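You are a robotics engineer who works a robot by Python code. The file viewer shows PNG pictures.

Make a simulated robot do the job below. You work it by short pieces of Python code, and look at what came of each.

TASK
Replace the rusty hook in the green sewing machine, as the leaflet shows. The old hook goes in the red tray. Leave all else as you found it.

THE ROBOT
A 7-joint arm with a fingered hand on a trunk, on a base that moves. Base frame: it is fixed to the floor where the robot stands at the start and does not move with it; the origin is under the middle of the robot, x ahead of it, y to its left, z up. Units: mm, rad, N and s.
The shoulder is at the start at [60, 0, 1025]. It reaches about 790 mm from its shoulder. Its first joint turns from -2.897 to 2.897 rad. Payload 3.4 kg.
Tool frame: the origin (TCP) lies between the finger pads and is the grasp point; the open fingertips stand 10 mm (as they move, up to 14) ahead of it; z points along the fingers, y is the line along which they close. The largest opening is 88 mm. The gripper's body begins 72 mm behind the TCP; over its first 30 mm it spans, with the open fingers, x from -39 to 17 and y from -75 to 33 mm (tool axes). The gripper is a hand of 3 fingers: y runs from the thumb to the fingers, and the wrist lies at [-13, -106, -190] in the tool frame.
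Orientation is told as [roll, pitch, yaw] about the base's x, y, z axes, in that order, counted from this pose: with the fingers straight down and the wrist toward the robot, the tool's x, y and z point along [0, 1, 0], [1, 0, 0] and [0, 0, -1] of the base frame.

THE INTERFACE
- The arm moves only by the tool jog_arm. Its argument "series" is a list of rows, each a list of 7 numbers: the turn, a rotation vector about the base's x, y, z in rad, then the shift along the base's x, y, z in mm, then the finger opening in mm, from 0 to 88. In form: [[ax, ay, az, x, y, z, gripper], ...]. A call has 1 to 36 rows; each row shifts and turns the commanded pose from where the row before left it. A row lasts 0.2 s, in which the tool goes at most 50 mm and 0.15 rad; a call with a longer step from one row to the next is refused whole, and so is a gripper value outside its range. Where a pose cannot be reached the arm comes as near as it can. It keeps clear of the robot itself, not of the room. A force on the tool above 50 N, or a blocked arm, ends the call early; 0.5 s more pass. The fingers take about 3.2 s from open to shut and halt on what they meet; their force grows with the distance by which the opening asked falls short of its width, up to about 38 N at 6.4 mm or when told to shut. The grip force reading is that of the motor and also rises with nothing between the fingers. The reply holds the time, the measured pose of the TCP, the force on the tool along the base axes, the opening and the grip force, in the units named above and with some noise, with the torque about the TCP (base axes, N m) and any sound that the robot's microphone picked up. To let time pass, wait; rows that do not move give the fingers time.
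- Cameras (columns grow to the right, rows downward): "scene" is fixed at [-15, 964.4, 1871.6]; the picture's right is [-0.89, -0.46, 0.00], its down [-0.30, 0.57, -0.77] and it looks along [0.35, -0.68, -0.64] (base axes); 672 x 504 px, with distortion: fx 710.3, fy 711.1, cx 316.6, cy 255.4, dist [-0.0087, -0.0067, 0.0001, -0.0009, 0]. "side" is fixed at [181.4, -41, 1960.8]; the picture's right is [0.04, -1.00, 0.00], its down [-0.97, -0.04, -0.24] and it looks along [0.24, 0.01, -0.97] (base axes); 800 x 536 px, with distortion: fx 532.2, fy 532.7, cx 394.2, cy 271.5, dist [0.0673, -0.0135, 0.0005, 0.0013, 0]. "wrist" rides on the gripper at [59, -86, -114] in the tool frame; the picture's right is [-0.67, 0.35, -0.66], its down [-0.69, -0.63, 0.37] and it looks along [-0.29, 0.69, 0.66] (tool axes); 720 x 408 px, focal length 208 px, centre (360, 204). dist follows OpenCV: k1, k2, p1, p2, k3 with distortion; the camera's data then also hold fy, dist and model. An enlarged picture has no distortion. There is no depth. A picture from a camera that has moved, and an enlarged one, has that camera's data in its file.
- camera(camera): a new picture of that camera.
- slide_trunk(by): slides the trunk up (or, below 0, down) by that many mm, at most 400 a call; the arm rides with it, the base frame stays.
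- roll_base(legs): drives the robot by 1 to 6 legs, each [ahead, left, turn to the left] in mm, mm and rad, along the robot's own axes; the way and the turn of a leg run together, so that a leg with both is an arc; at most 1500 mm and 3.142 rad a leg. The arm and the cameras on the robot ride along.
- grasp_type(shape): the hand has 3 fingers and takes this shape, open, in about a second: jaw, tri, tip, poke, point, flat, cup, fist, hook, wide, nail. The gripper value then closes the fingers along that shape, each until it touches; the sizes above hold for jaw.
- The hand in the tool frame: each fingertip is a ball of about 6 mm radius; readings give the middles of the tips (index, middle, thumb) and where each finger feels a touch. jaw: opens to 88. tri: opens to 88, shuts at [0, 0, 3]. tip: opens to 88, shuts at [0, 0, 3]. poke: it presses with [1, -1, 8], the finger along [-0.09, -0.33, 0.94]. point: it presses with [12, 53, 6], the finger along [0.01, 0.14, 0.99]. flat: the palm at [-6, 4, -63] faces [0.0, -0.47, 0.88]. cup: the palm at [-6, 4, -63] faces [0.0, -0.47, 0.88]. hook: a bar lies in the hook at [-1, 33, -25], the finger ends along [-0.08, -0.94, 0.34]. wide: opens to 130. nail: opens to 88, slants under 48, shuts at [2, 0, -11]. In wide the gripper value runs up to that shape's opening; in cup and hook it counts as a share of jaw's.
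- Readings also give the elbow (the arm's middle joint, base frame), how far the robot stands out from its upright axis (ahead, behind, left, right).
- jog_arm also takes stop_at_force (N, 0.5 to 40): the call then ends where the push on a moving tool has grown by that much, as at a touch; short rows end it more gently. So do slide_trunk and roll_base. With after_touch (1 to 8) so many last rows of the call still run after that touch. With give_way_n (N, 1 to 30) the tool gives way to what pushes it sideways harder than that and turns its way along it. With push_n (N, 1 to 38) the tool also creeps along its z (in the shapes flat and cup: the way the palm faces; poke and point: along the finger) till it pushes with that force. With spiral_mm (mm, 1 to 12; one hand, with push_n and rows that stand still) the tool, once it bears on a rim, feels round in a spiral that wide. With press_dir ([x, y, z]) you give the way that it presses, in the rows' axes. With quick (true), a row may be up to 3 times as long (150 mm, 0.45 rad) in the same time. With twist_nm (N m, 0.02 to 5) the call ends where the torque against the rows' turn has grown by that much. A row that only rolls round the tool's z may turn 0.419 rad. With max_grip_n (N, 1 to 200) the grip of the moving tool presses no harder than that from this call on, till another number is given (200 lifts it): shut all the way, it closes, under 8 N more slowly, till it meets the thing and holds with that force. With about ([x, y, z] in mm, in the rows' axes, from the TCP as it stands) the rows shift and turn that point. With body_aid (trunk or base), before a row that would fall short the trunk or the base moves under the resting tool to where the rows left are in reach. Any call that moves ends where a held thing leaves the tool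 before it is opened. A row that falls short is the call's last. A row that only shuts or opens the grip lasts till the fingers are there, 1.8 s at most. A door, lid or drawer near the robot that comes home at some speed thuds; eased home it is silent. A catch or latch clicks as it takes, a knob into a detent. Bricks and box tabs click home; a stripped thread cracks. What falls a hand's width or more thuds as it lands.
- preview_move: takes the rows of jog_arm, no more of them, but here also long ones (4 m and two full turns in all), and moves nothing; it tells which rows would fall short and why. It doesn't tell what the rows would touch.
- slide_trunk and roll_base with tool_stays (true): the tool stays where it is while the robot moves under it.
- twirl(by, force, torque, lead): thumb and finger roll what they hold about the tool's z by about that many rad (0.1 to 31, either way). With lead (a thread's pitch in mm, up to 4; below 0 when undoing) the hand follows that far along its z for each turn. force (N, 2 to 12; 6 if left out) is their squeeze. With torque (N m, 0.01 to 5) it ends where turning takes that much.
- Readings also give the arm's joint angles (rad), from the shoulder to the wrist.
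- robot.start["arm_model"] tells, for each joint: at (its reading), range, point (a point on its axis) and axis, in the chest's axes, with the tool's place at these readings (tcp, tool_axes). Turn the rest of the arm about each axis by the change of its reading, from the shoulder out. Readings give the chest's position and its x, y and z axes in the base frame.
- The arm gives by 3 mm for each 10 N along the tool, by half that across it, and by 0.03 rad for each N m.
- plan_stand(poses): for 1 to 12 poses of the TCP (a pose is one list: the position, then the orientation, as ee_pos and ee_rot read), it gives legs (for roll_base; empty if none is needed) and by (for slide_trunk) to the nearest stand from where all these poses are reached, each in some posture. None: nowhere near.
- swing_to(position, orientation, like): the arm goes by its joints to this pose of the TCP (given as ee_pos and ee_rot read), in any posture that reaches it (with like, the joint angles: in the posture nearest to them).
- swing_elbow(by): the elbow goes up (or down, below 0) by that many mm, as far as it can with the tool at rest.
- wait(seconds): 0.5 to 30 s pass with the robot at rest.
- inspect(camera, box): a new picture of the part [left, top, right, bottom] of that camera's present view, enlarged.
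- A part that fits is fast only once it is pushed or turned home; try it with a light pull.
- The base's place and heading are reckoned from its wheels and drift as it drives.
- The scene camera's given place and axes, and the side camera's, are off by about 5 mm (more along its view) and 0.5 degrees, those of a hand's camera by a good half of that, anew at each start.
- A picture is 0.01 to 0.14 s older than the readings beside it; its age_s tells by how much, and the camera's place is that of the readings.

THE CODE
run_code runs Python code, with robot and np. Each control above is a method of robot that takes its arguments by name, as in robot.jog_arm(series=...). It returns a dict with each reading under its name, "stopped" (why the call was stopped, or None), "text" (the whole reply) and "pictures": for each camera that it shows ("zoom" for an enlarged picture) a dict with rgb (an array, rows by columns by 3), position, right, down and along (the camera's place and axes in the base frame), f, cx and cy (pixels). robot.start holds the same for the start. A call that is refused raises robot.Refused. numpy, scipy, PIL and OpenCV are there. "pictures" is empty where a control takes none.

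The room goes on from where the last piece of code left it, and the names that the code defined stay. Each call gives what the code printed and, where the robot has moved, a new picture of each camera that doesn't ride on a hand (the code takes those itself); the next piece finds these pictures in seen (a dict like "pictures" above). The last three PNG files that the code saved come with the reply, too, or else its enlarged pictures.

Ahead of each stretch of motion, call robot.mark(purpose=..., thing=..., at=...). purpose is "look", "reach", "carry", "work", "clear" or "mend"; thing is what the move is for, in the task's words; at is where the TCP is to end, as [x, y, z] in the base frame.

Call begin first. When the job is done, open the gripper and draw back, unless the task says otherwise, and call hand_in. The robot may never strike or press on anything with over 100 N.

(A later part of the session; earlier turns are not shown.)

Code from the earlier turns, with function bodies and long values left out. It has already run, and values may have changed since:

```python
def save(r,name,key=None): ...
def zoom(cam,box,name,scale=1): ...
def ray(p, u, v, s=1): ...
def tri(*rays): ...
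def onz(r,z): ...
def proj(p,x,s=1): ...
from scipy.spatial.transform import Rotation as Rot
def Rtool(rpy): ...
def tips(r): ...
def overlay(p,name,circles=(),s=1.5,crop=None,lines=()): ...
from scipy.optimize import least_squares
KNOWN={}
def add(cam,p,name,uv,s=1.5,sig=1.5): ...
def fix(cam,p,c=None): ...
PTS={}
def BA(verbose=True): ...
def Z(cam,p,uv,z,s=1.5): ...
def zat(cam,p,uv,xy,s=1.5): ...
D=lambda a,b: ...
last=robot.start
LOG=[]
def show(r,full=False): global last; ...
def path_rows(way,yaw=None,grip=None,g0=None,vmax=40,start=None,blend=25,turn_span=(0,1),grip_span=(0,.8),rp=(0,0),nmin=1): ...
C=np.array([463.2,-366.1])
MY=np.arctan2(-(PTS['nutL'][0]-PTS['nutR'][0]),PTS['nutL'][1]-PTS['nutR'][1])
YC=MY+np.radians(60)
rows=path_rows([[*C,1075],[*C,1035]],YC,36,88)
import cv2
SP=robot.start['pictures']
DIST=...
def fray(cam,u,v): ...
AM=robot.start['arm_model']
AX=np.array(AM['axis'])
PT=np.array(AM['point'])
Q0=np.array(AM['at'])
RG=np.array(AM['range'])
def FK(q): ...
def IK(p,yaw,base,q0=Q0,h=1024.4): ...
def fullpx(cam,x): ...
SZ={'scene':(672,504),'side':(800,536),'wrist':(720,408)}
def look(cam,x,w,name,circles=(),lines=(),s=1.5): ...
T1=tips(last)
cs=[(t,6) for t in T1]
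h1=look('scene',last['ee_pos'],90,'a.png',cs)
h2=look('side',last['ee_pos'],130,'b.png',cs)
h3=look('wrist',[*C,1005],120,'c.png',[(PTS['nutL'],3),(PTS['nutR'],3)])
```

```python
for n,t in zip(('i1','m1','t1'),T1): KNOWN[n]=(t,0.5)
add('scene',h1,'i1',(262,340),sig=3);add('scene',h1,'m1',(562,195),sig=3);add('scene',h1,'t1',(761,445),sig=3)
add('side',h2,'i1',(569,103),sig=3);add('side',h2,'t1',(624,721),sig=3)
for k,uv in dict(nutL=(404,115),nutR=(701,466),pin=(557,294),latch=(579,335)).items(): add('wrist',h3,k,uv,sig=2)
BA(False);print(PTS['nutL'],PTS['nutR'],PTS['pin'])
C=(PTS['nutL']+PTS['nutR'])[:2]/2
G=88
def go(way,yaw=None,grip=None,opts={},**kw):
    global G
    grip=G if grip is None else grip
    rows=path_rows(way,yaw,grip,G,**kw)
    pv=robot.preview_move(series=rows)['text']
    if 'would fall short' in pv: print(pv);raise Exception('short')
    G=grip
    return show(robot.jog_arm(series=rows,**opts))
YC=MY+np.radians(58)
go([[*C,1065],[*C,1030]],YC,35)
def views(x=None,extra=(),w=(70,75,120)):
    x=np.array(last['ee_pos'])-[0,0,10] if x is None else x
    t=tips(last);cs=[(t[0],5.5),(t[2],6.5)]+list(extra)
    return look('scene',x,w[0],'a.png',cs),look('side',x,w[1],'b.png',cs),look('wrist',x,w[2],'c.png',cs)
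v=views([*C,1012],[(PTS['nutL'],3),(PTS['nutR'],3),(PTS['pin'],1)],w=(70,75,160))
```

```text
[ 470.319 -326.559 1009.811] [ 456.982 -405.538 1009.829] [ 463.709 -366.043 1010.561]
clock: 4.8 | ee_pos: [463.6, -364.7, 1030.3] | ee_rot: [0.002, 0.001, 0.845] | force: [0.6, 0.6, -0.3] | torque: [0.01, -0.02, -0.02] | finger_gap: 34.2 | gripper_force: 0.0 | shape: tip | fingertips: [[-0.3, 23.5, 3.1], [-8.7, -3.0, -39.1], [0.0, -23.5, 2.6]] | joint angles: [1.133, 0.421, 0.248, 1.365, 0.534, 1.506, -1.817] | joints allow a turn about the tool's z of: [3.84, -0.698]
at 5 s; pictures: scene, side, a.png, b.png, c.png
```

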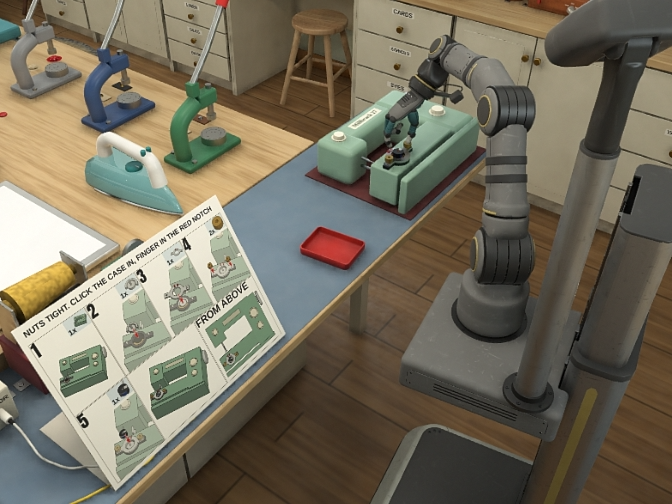

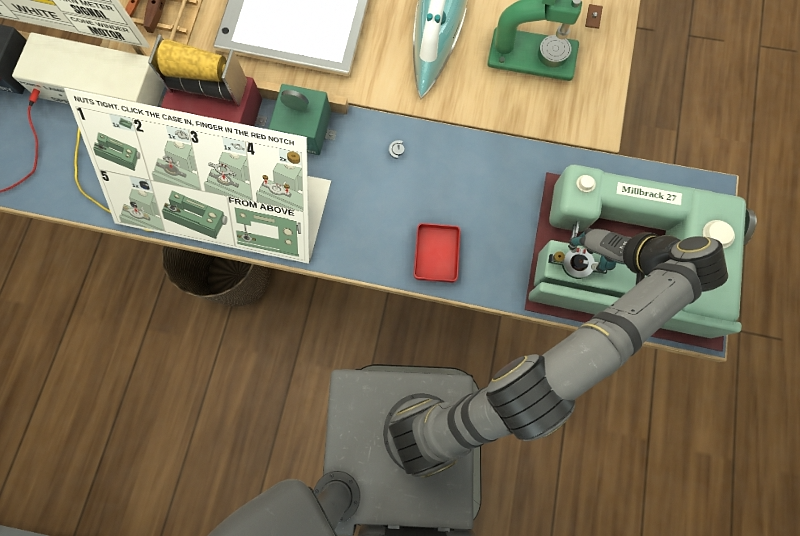

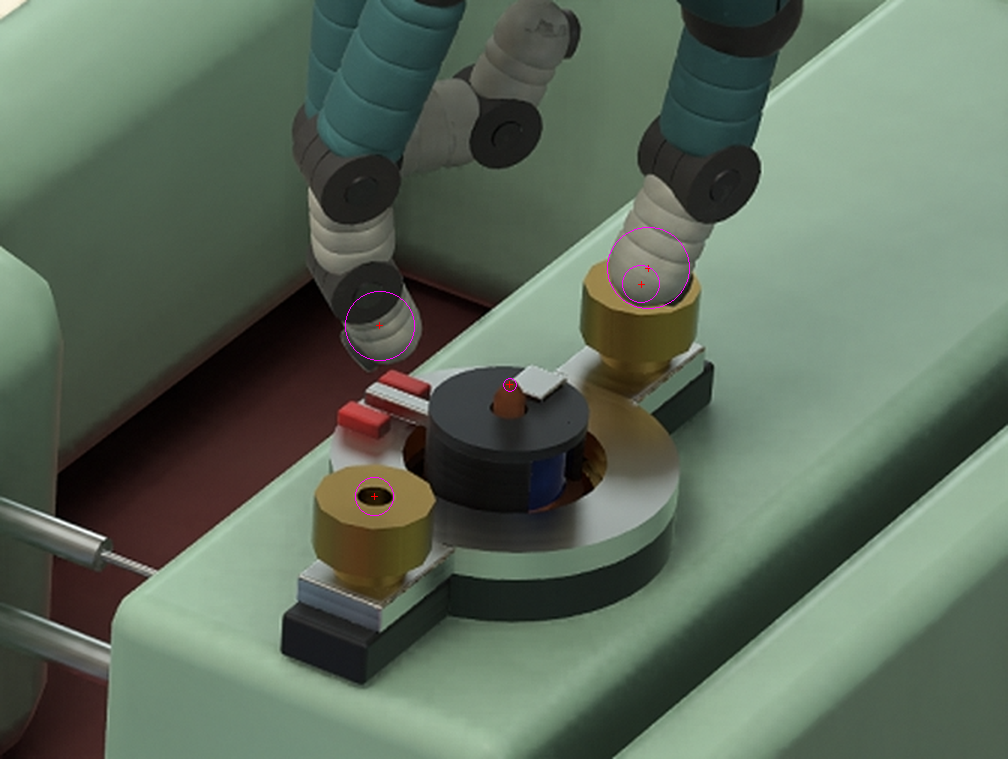

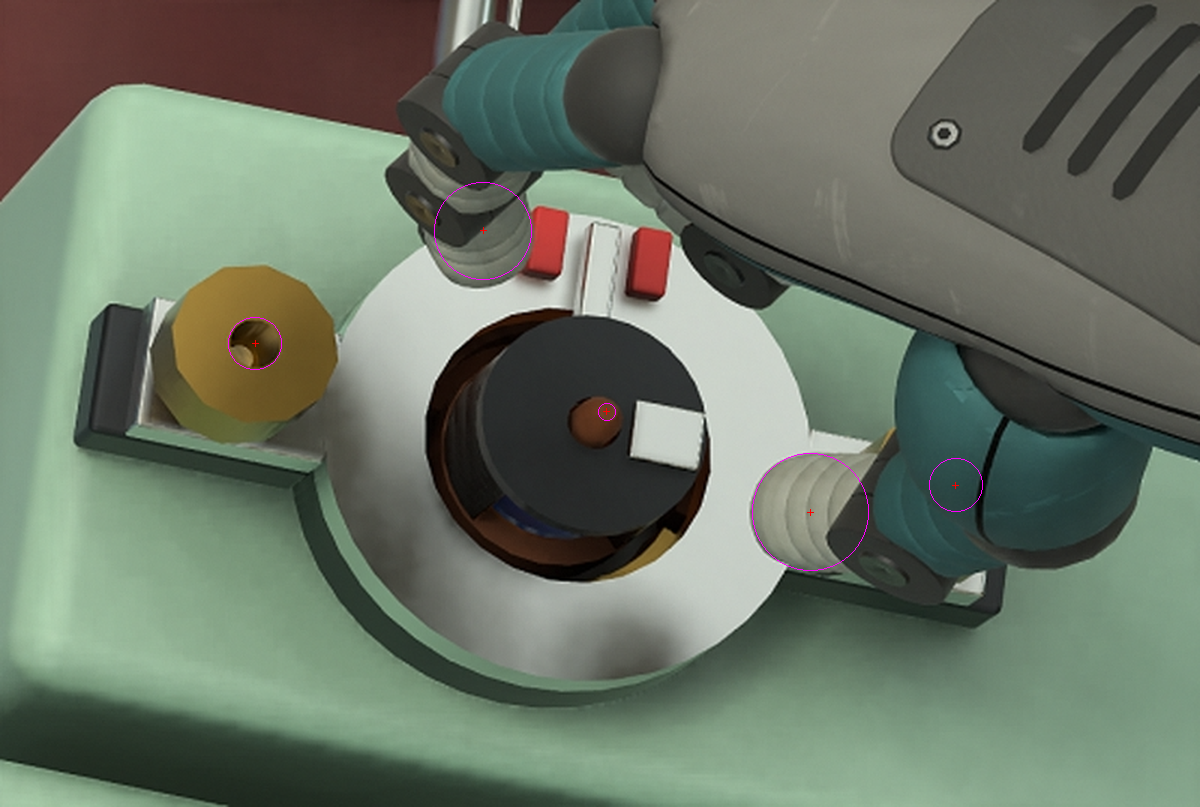

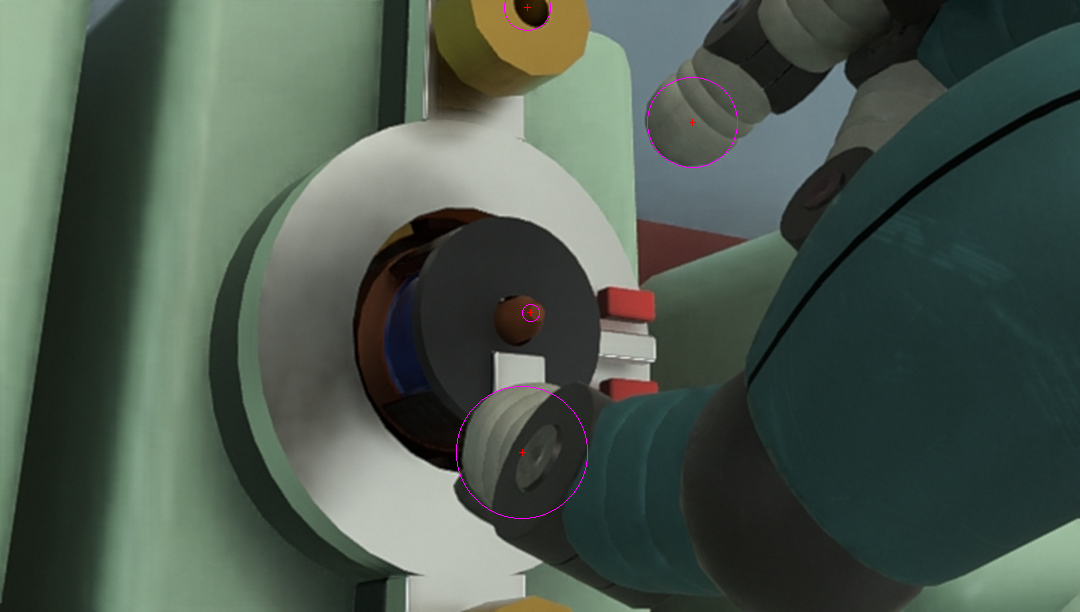

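```python
T2=tips(last);KNOWN['i2']=(T2[0],.4);KNOWN['t2']=(T2[2],.4)
add('scene',v[0],'i2',(385,328),sig=3);add('scene',v[0],'t2',(651,266),sig=3)
add('side',v[1],'i2',(484,237),sig=3);add('side',v[1],'t2',(810,512),sig=3)
add('wrist',v[2],'i2',(691,120),sig=3);add('wrist',v[2],'pin',(535,313),sig=3);add('wrist',v[2],'nutL',(532,6),sig=3)
BA(False);print(PTS['nutL'],PTS['nutR'],PTS['pin'],PTS['earLn'],PTS['matB'],PTS['hpin'])
C=(PTS['nutL']+PTS['nutR'])[:2]/2
go([[*C,1010]],YC,vmax=8)
show(robot.jog_arm(series=[[0,0,0,0,0,-0.7,G]]*8,stop_at_force=2))
v=views([*C,1005],[(PTS['nutL'],3),(PTS['nutR'],3),(PTS['pin'],1)],w=(70,75,160))
```

```text
[ 470.76  -326.443 1009.805] [ 457.337 -405.444 1009.812] [ 464.149 -366.005 1010.456] [ 464.749 -316.601  996.928] [ 392.839 -290.559  882.435] [740.897 -18.159 904.981]
clock: 6.2 | ee_pos: [464.3, -366.9, 1009.5] | ee_rot: [0.002, 0.001, 0.843] | force: [0.2, 1.0, -0.2] | torque: [0.0, -0.02, 0.0] | finger_gap: 34.5 | gripper_force: 0.1 | shape: tip | fingertips: [[-0.8, 23.9, 4.8], [-8.7, -3.0, -39.1], [0.1, -23.4, 2.6]] | joint angles: [1.133, 0.442, 0.244, 1.401, 0.534, 1.459, -1.85] | joints allow a turn about the tool's z of: [1.571, -0.873]
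clock: 8.3 | ee_pos: [465.5, -367.1, 1006.6] | ee_rot: [0.003, -0.001, 0.845] | force: [-0.8, -0.1, 0.7] | torque: [0.02, -0.03, 0.04] | finger_gap: 34.9 | gripper_force: 0.1 | shape: tip | fingertips: [[0.1, 23.0, 2.5], [-8.7, -3.0, -39.1], [0.1, -23.4, 2.6]] | touch: [[2.0, 24.7, 10.1], -, -] | joint angles: [1.131, 0.445, 0.244, 1.403, 0.534, 1.452, -1.852] | joints allow a turn about the tool's z of: [1.571, -0.873] | stopped in row 8: the force on the tool changed by as much as was asked; the commanded pose now lies on the row's line, as far along as the tool got
at 8 s; pictures: scene, side, a.png, b.png, c.png
```

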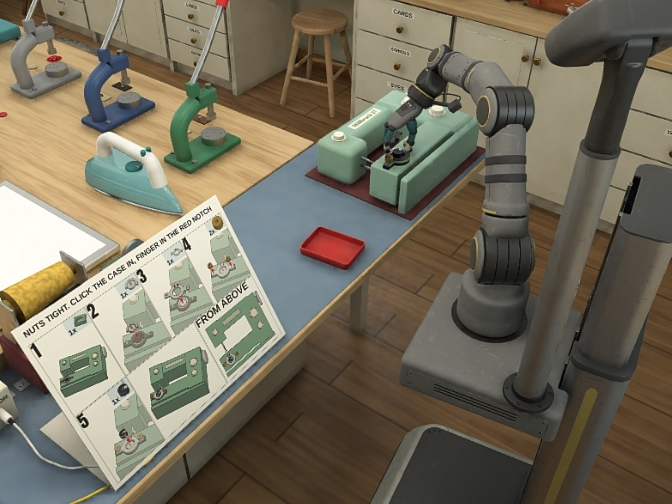

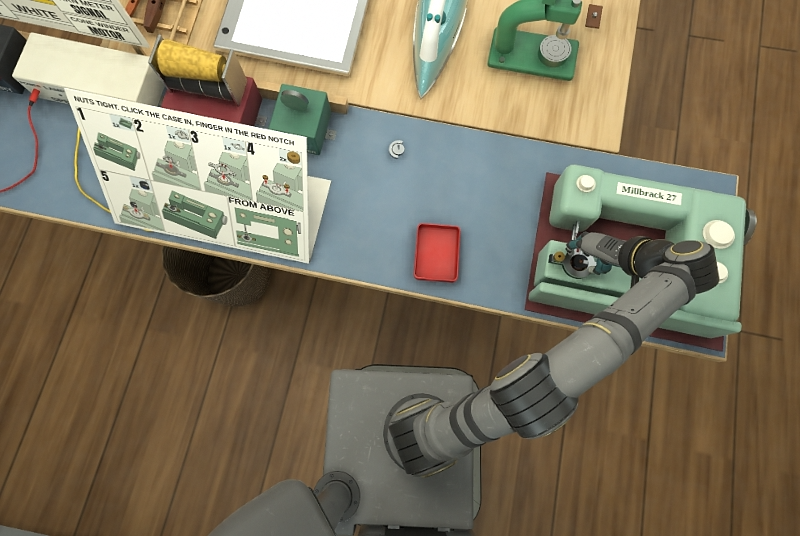

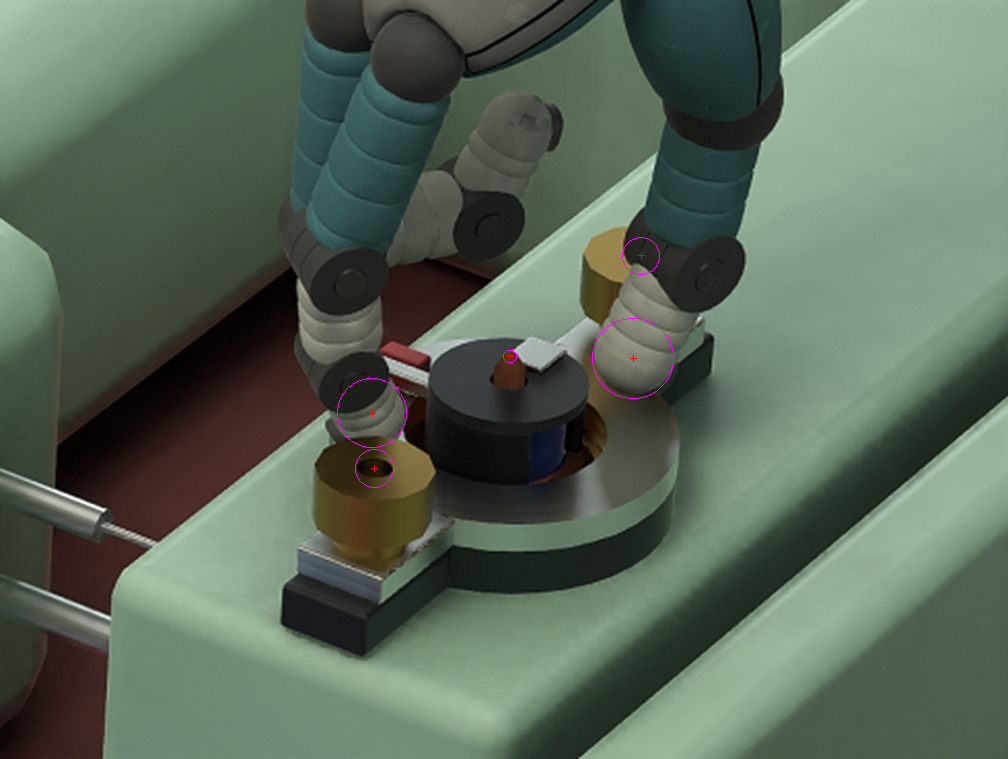

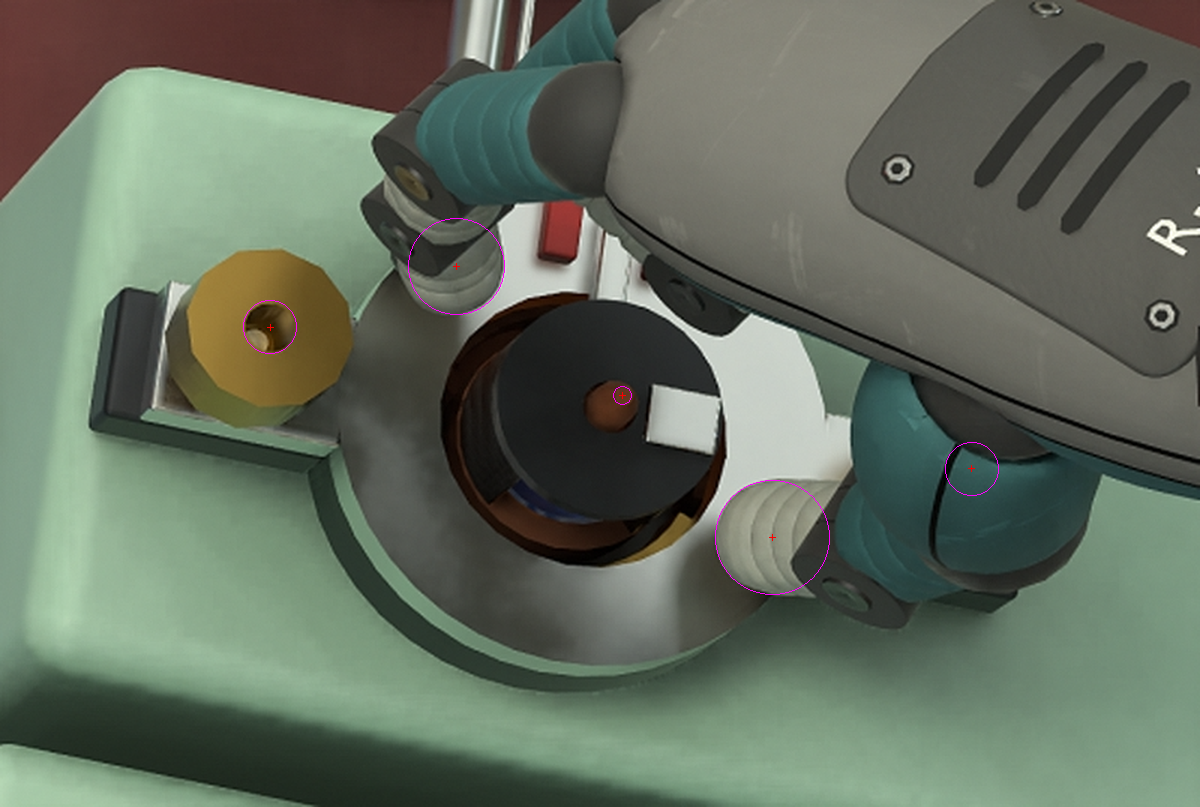

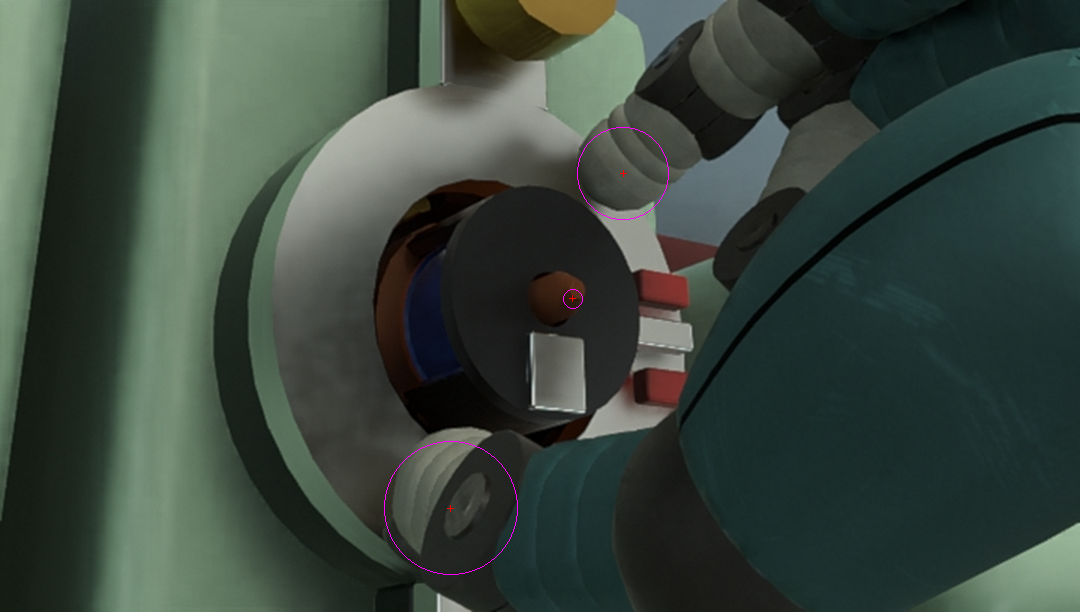

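```python
def jog(rows,**o):
    global G
    G=rows[-1][6]
    return show(robot.jog_arm(series=[list(map(float,r)) for r in rows],**o))
jog([[0,0,0,-1.1,1.0,0.1,35],[0,0,0,0,0,0,0],[0,0,0,0,0,0,0],[0,0,0,0,0,0,0]],max_grip_n=14)
v=views([*C,1005],[(PTS['nutL'],3),(PTS['nutR'],3),(PTS['pin'],1)],w=(70,75,160))
```

```text
clock: 10.1 | ee_pos: [465.0, -366.7, 1006.3] | ee_rot: [0.001, 0.0, 0.843] | force: [0.1, -2.5, 1.2] | mean force: [-0.02, -1.61, 1.21] | torque: [-0.03, 0.0, -0.01] | finger_gap: 21.6 | gripper_force: 13.7 | shape: tip | fingertips: [[-0.1, 15.6, 3.4], [-8.0, -3.0, -45.3], [0.4, -16.5, 2.2]] | touch: [[0.3, 13.0, 2.3], -, [0.6, -14.4, 3.4]] | joint angles: [1.131, 0.44, 0.244, 1.412, 0.534, 1.449, -1.852] | joints allow a turn about the tool's z of: [1.571, -0.873]
at 10 s; pictures: scene, side, a.png, b.png, c.png
```

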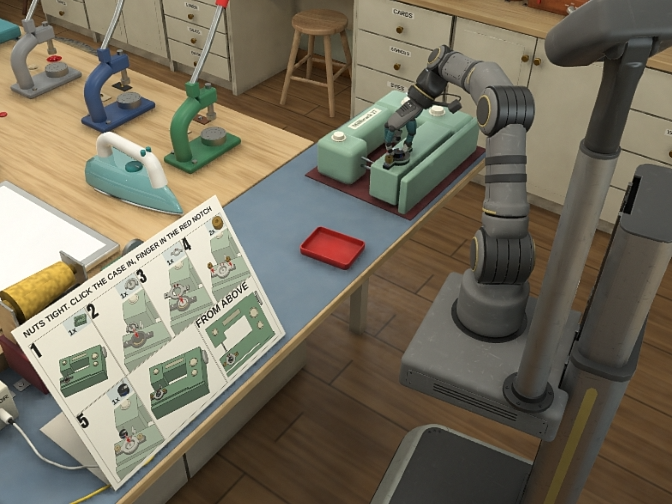

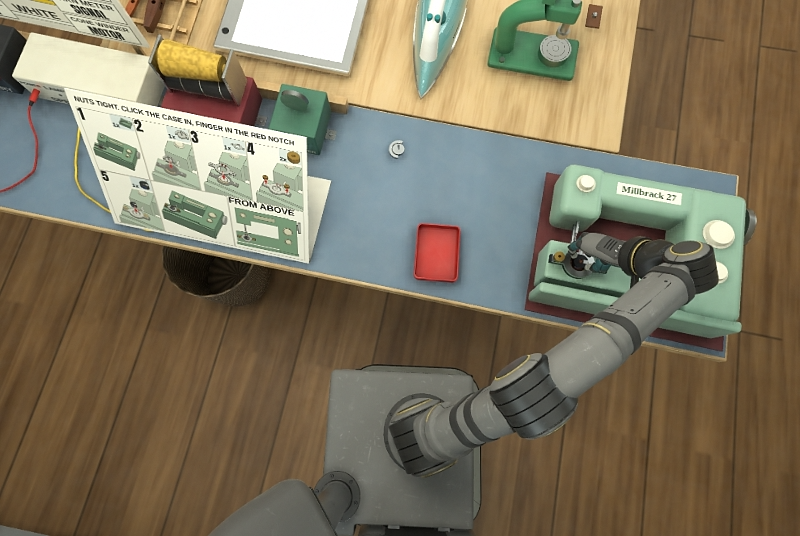

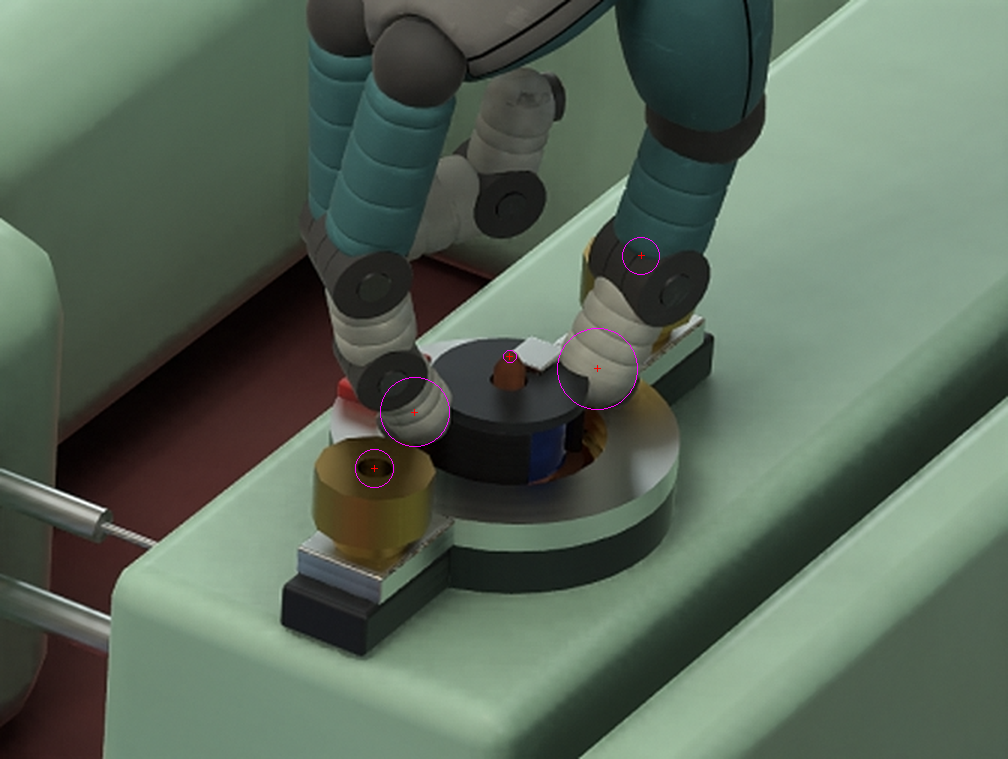

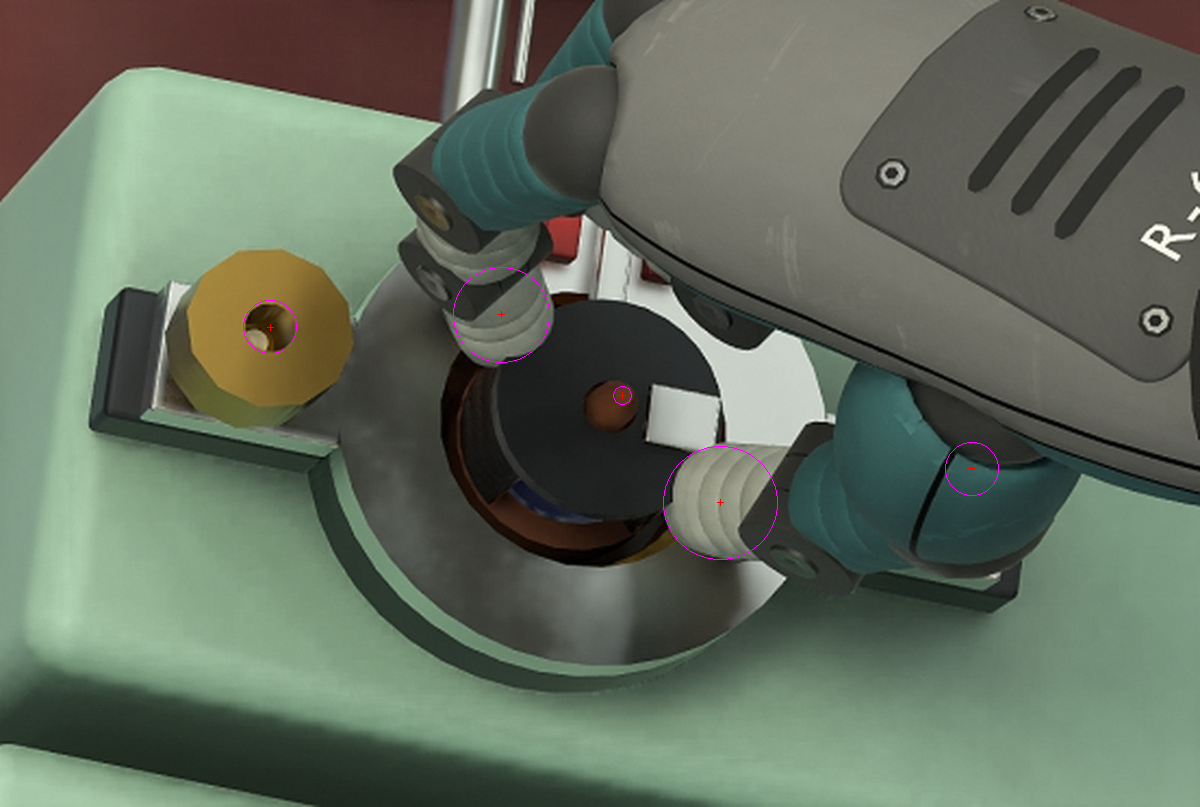

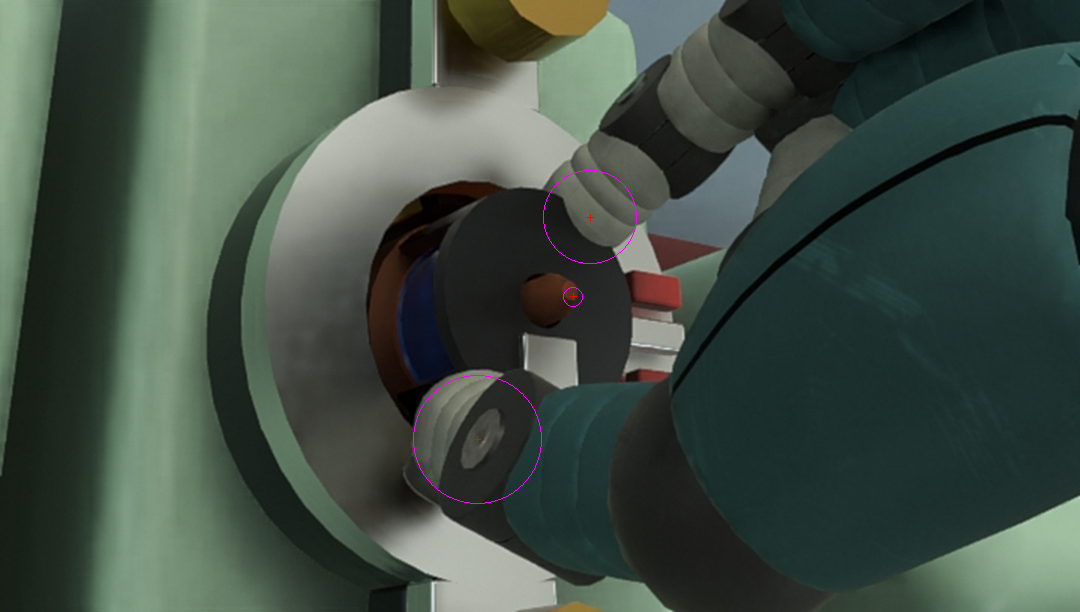

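```python
REF={'case':(dict(LOG[-1]),v)}
robot.mark(purpose='work',thing='bobbin case',at=[*map(float,C),1040])
jog([[0,0,0,0,0,d,0] for d in (1,1,1,1,1,1.5,2,3,4,5,6,5,3)],stop_at_force=25)
v=views([*C,1015],[(PTS['nutL'],3),(PTS['nutR'],3),(PTS['pin'],1)],w=(70,75,160))
```

```text
clock: 13.2 | ee_pos: [463.0, -365.3, 1042.4] | ee_rot: [0.001, 0.0, 0.843] | force: [0.2, 0.1, -0.4] | torque: [0.01, -0.03, -0.02] | finger_gap: 21.4 | gripper_force: 6.6 | shape: tip | fingertips: [[-0.3, 17.0, 2.6], [-7.6, -2.2, -48.7], [0.4, -16.5, 2.2]] | touch: [[0.7, 12.4, 2.6], -, [1.1, -11.9, 2.6]] | joint angles: [1.131, 0.417, 0.244, 1.33, 0.536, 1.536, -1.798] | joints allow a turn about the tool's z of: [3.665, -0.698] | heard: pop
at 13 s; pictures: scene, side, a.png, b.png, c.png
```

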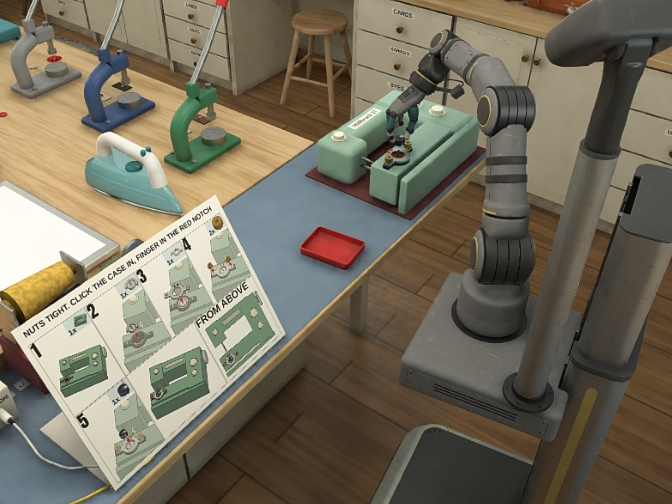

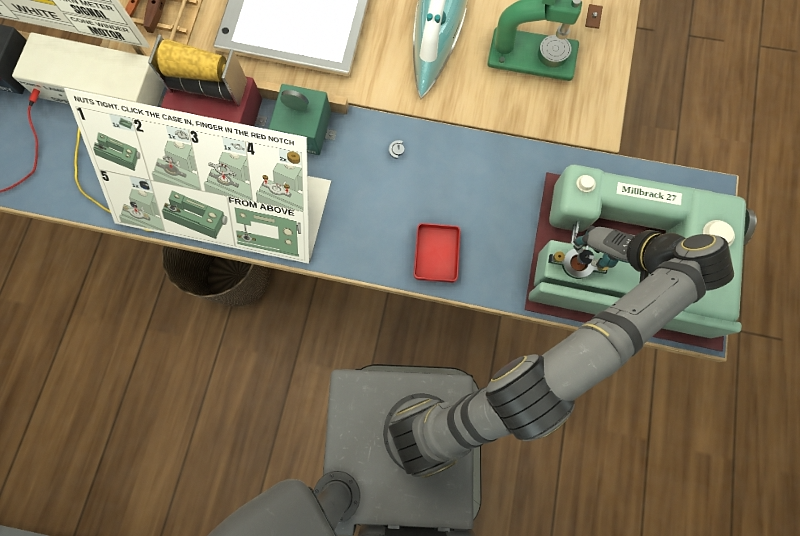

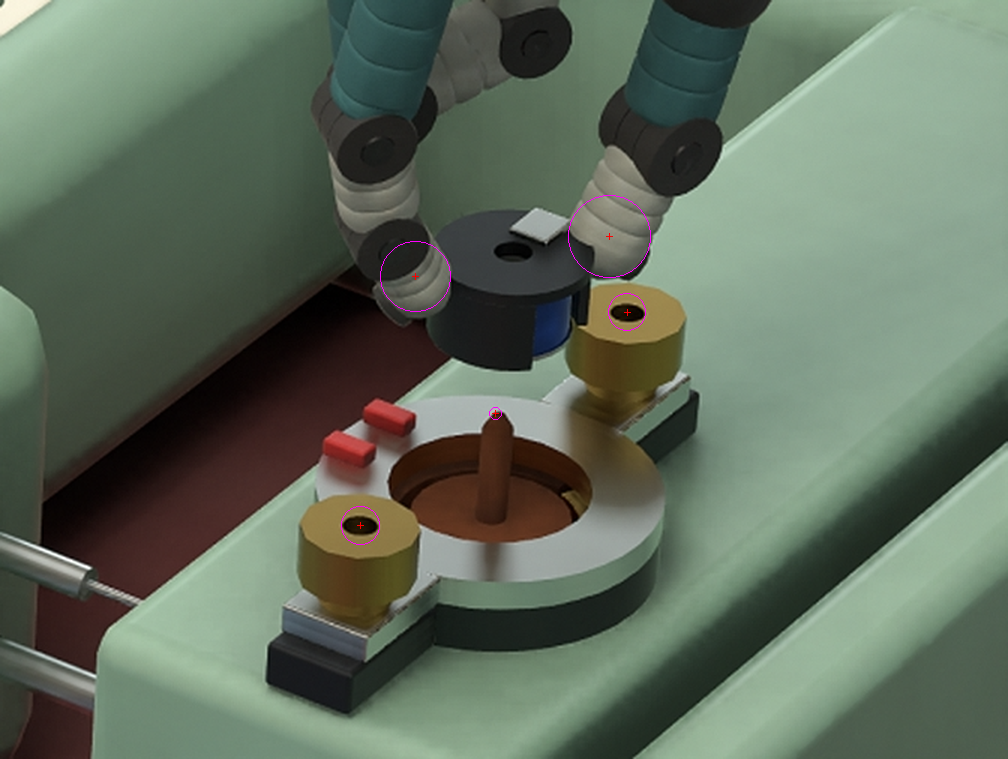

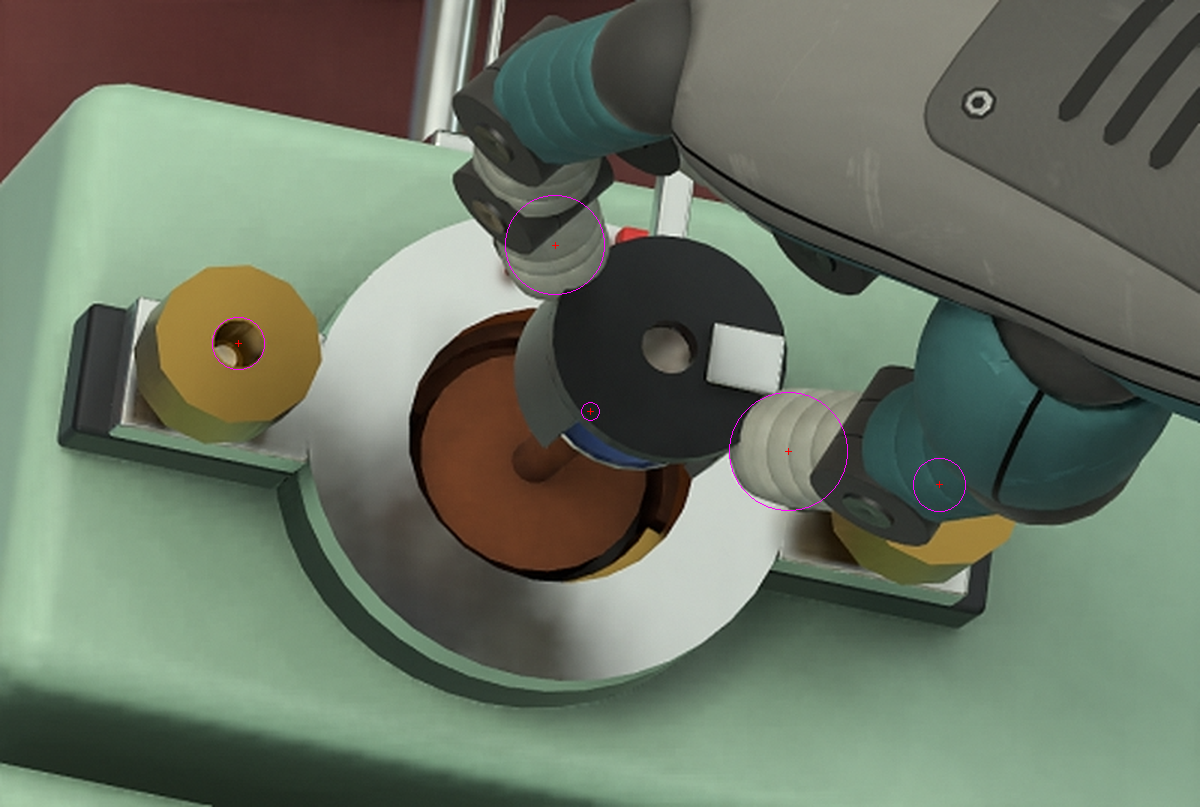

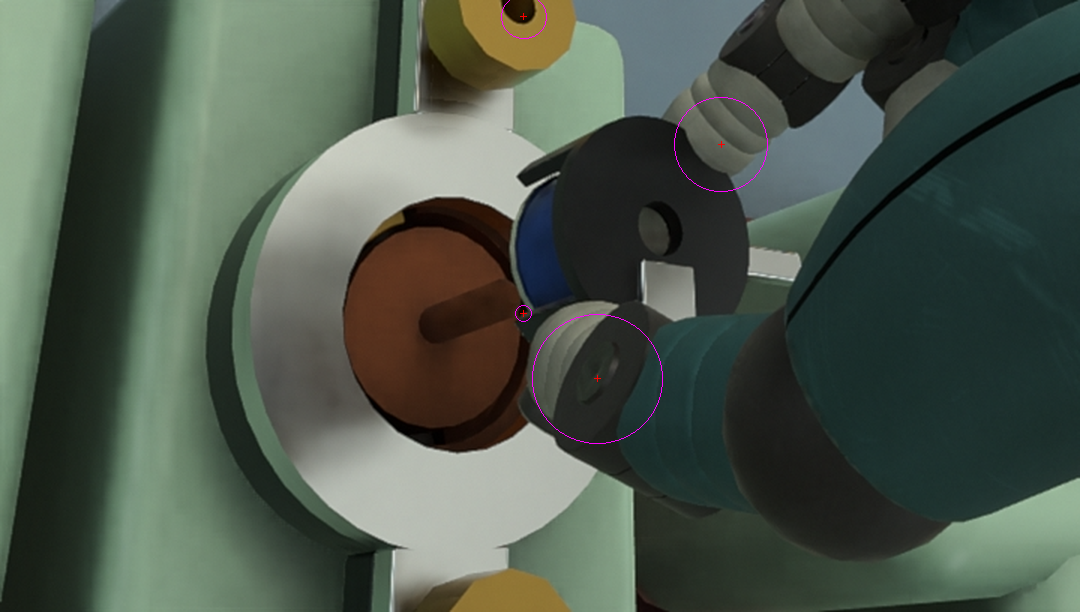

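```python
REF['case_up']=(dict(LOG[-1]),v)
PC=np.array([445,-220.]);YT=0.4
robot.mark(purpose='carry',thing='bobbin case',at=[445,-220,894])
go([[*PC,1046],[*PC,901]],YT,blend=55)
jog([[0,0,0,0,0,-1,0]]*12,stop_at_force=2)
v=views(w=(70,75,160))
```

```text
clock: 15.8 | ee_pos: [445.9, -222.2, 899.3] | ee_rot: [0.002, -0.001, 0.4] | force: [0.1, -0.3, -0.3] | torque: [-0.03, 0.02, 0.0] | finger_gap: 21.5 | gripper_force: 6.2 | shape: tip | fingertips: [[0.2, 15.9, 3.6], [-7.6, -2.2, -48.7], [0.4, -16.5, 2.2]] | touch: [[1.0, 13.2, 3.1], -, [0.8, -12.2, 1.6]] | joint angles: [1.007, 0.009, 0.281, 2.351, 0.962, 0.723, -1.852] | joints allow a turn about the tool's z of: [0.698, -3.142]
clock: 18.2 | ee_pos: [445.4, -219.8, 894.8] | ee_rot: [0.002, -0.001, 0.4] | force: [0.8, -0.7, 1.6] | torque: [-0.02, -0.01, 0.03] | finger_gap: 21.4 | gripper_force: 7.4 | shape: tip | fingertips: [[0.2, 15.9, 3.6], [-7.6, -2.2, -48.7], [-0.3, -16.6, 3.9]] | touch: [[1.5, 13.3, 3.3], -, [0.6, -12.3, 2.8]] | joint angles: [1.005, 0.019, 0.281, 2.36, 0.976, 0.709, -1.871] | joints allow a turn about the tool's z of: [0.698, -3.142] | stopped in row 10: the force on the tool changed by as much as was asked; the commanded pose now lies on the row's line, as far along as the tool got
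at 18 s; pictures: scene, side, a.png, b.png, c.png
```

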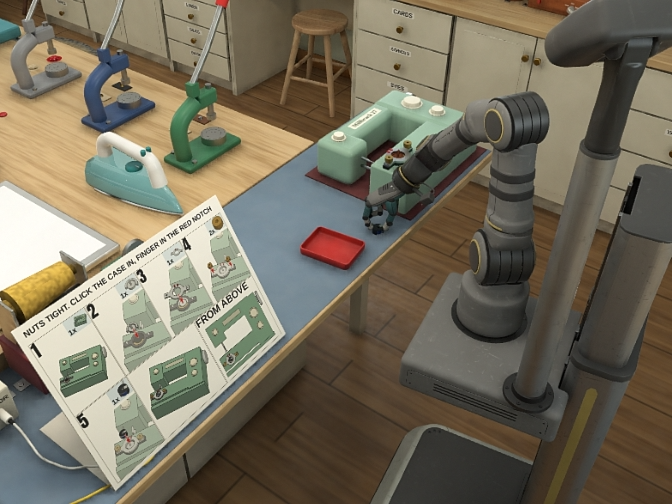

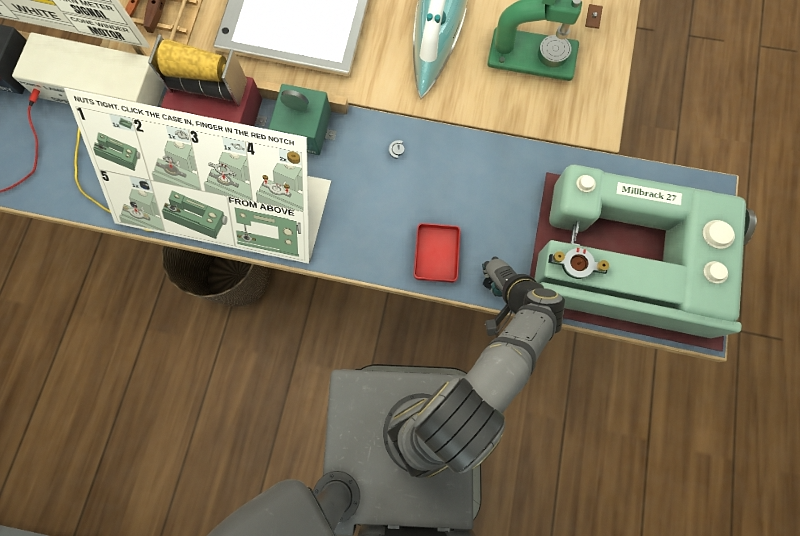

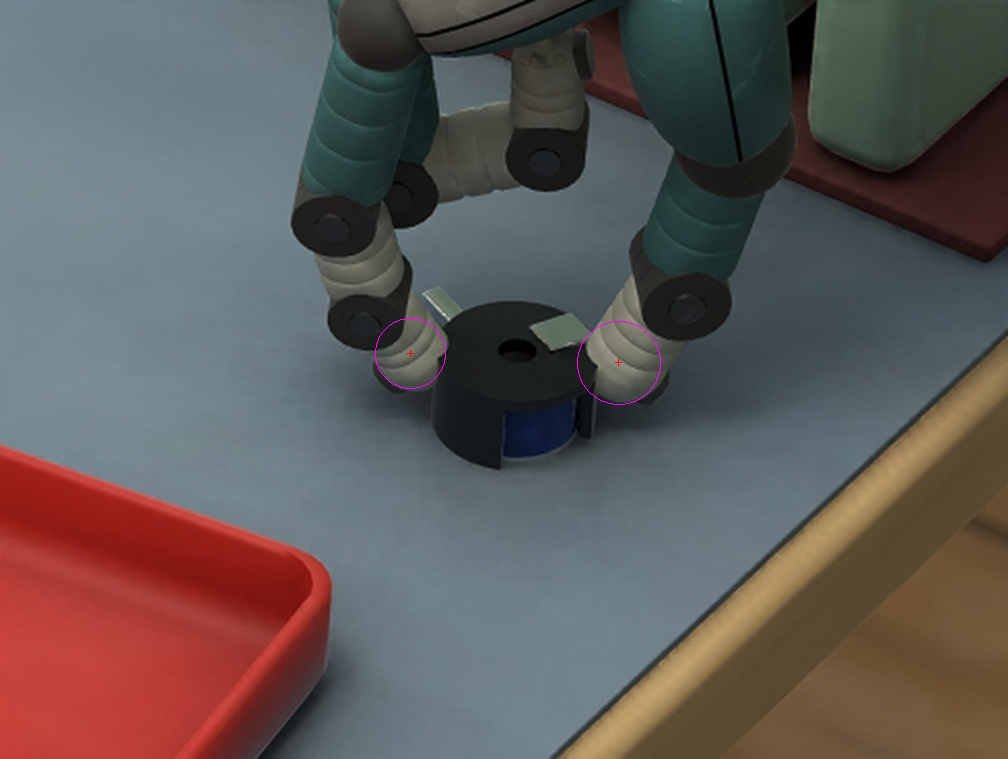

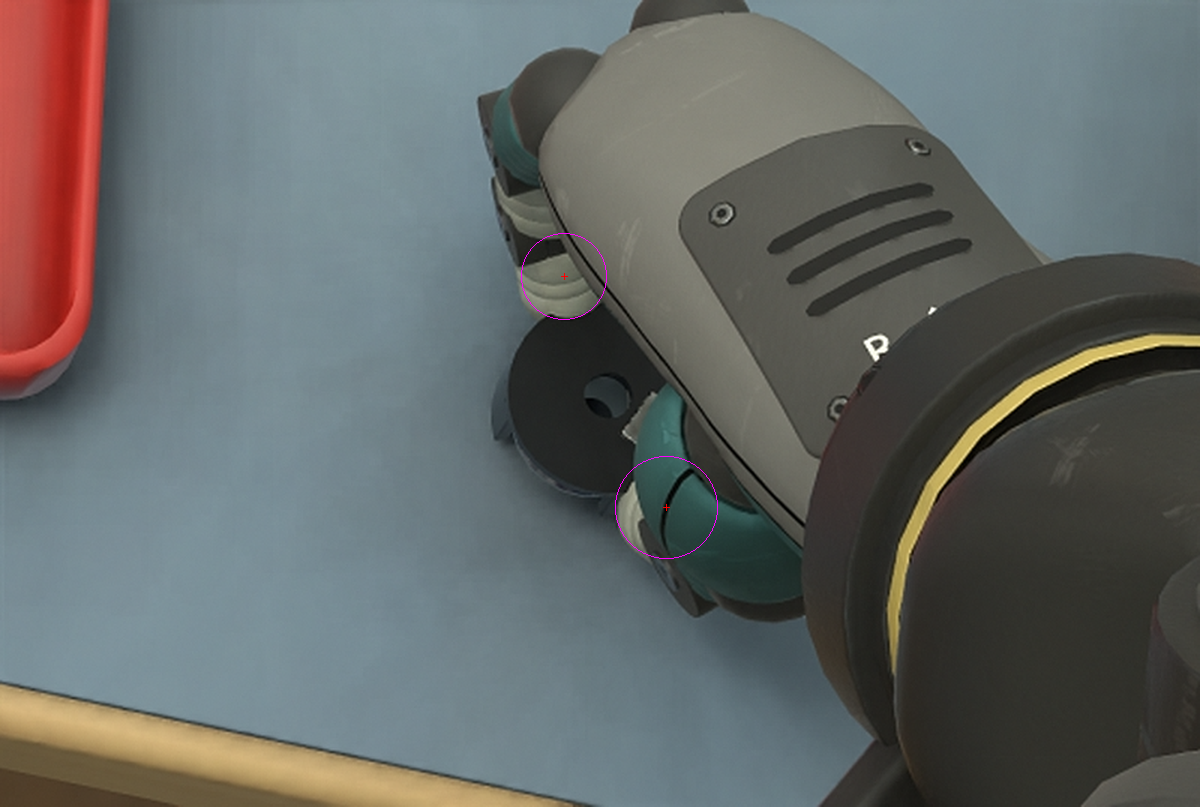

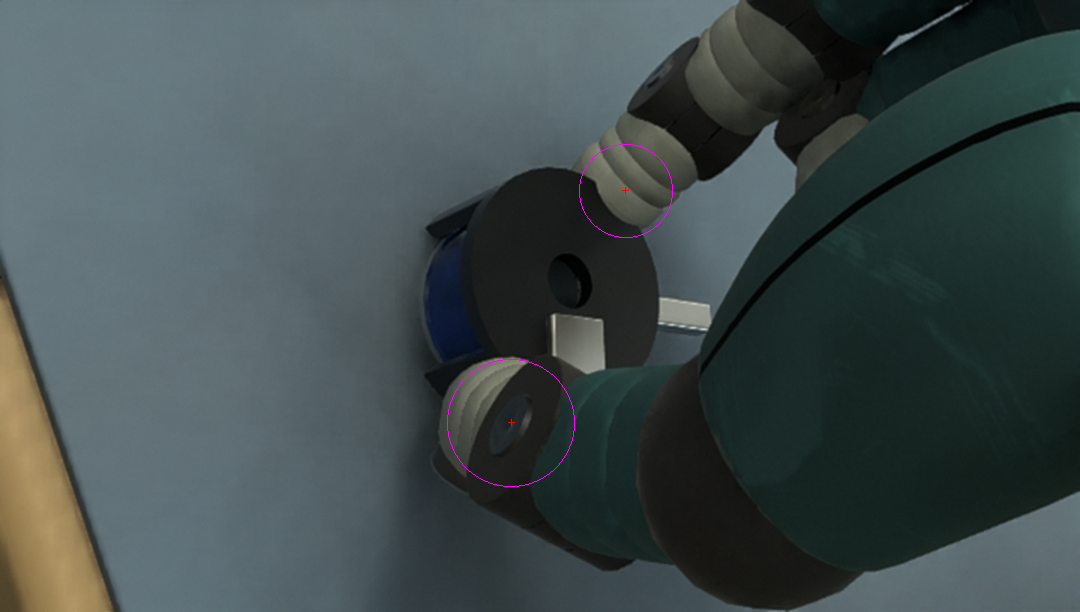

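```python
REF['case_down']=(dict(LOG[-1]),v)
robot.mark(purpose='clear',thing='bobbin case',at=[445,-220,920])
jog([[0,0,0,0,0,0,35]])
NL=PTS['nutL'][:2].copy();NR=PTS['nutR'][:2].copy();YN=0.23
robot.mark(purpose='reach',thing='left nut',at=[*map(float,NL),1008])
p=last['ee_pos']
go([[p[0],p[1],1050],[*NL,1050],[*NL,1024]],YN,30,blend=45,turn_span=(.2,.9),grip_span=(.3,.8))
v=views([*NL,1012],[(PTS['nutL'],3),(PTS['nutR'],3),(PTS['pin'],1)],w=(70,75,160))
```

```text
clock: 19.6 | ee_pos: [445.7, -219.8, 894.1] | ee_rot: [0.002, -0.001, 0.4] | force: [0.6, -0.2, 0.5] | mean force: [0.34, 0.03, 0.39] | torque: [0.0, 0.0, 0.01] | finger_gap: 35.3 | gripper_force: 0.0 | shape: tip | fingertips: [[-0.5, 22.9, 3.3], [-6.8, -2.8, -38.7], [0.3, -24.2, 3.5]] | joint angles: [1.004, 0.021, 0.283, 2.358, 0.976, 0.709, -1.869] | joints allow a turn about the tool's z of: [0.698, -3.142]
clock: 22.0 | ee_pos: [471.2, -326.7, 1024.7] | ee_rot: [-0.002, 0.001, 0.23] | force: [0.7, 0.2, 0.1] | torque: [0.01, 0.0, -0.01] | finger_gap: 27.7 | gripper_force: 0.0 | shape: tip | fingertips: [[0.0, 20.7, 3.8], [-7.3, -2.9, -40.0], [-0.3, -21.9, 3.3]] | joint angles: [1.051, 0.065, 0.182, 1.836, 0.661, 1.025, -1.393] | joints allow a turn about the tool's z of: [3.142, -1.571]
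at 22 s; pictures: scene, side, a.png, b.png, c.png
```

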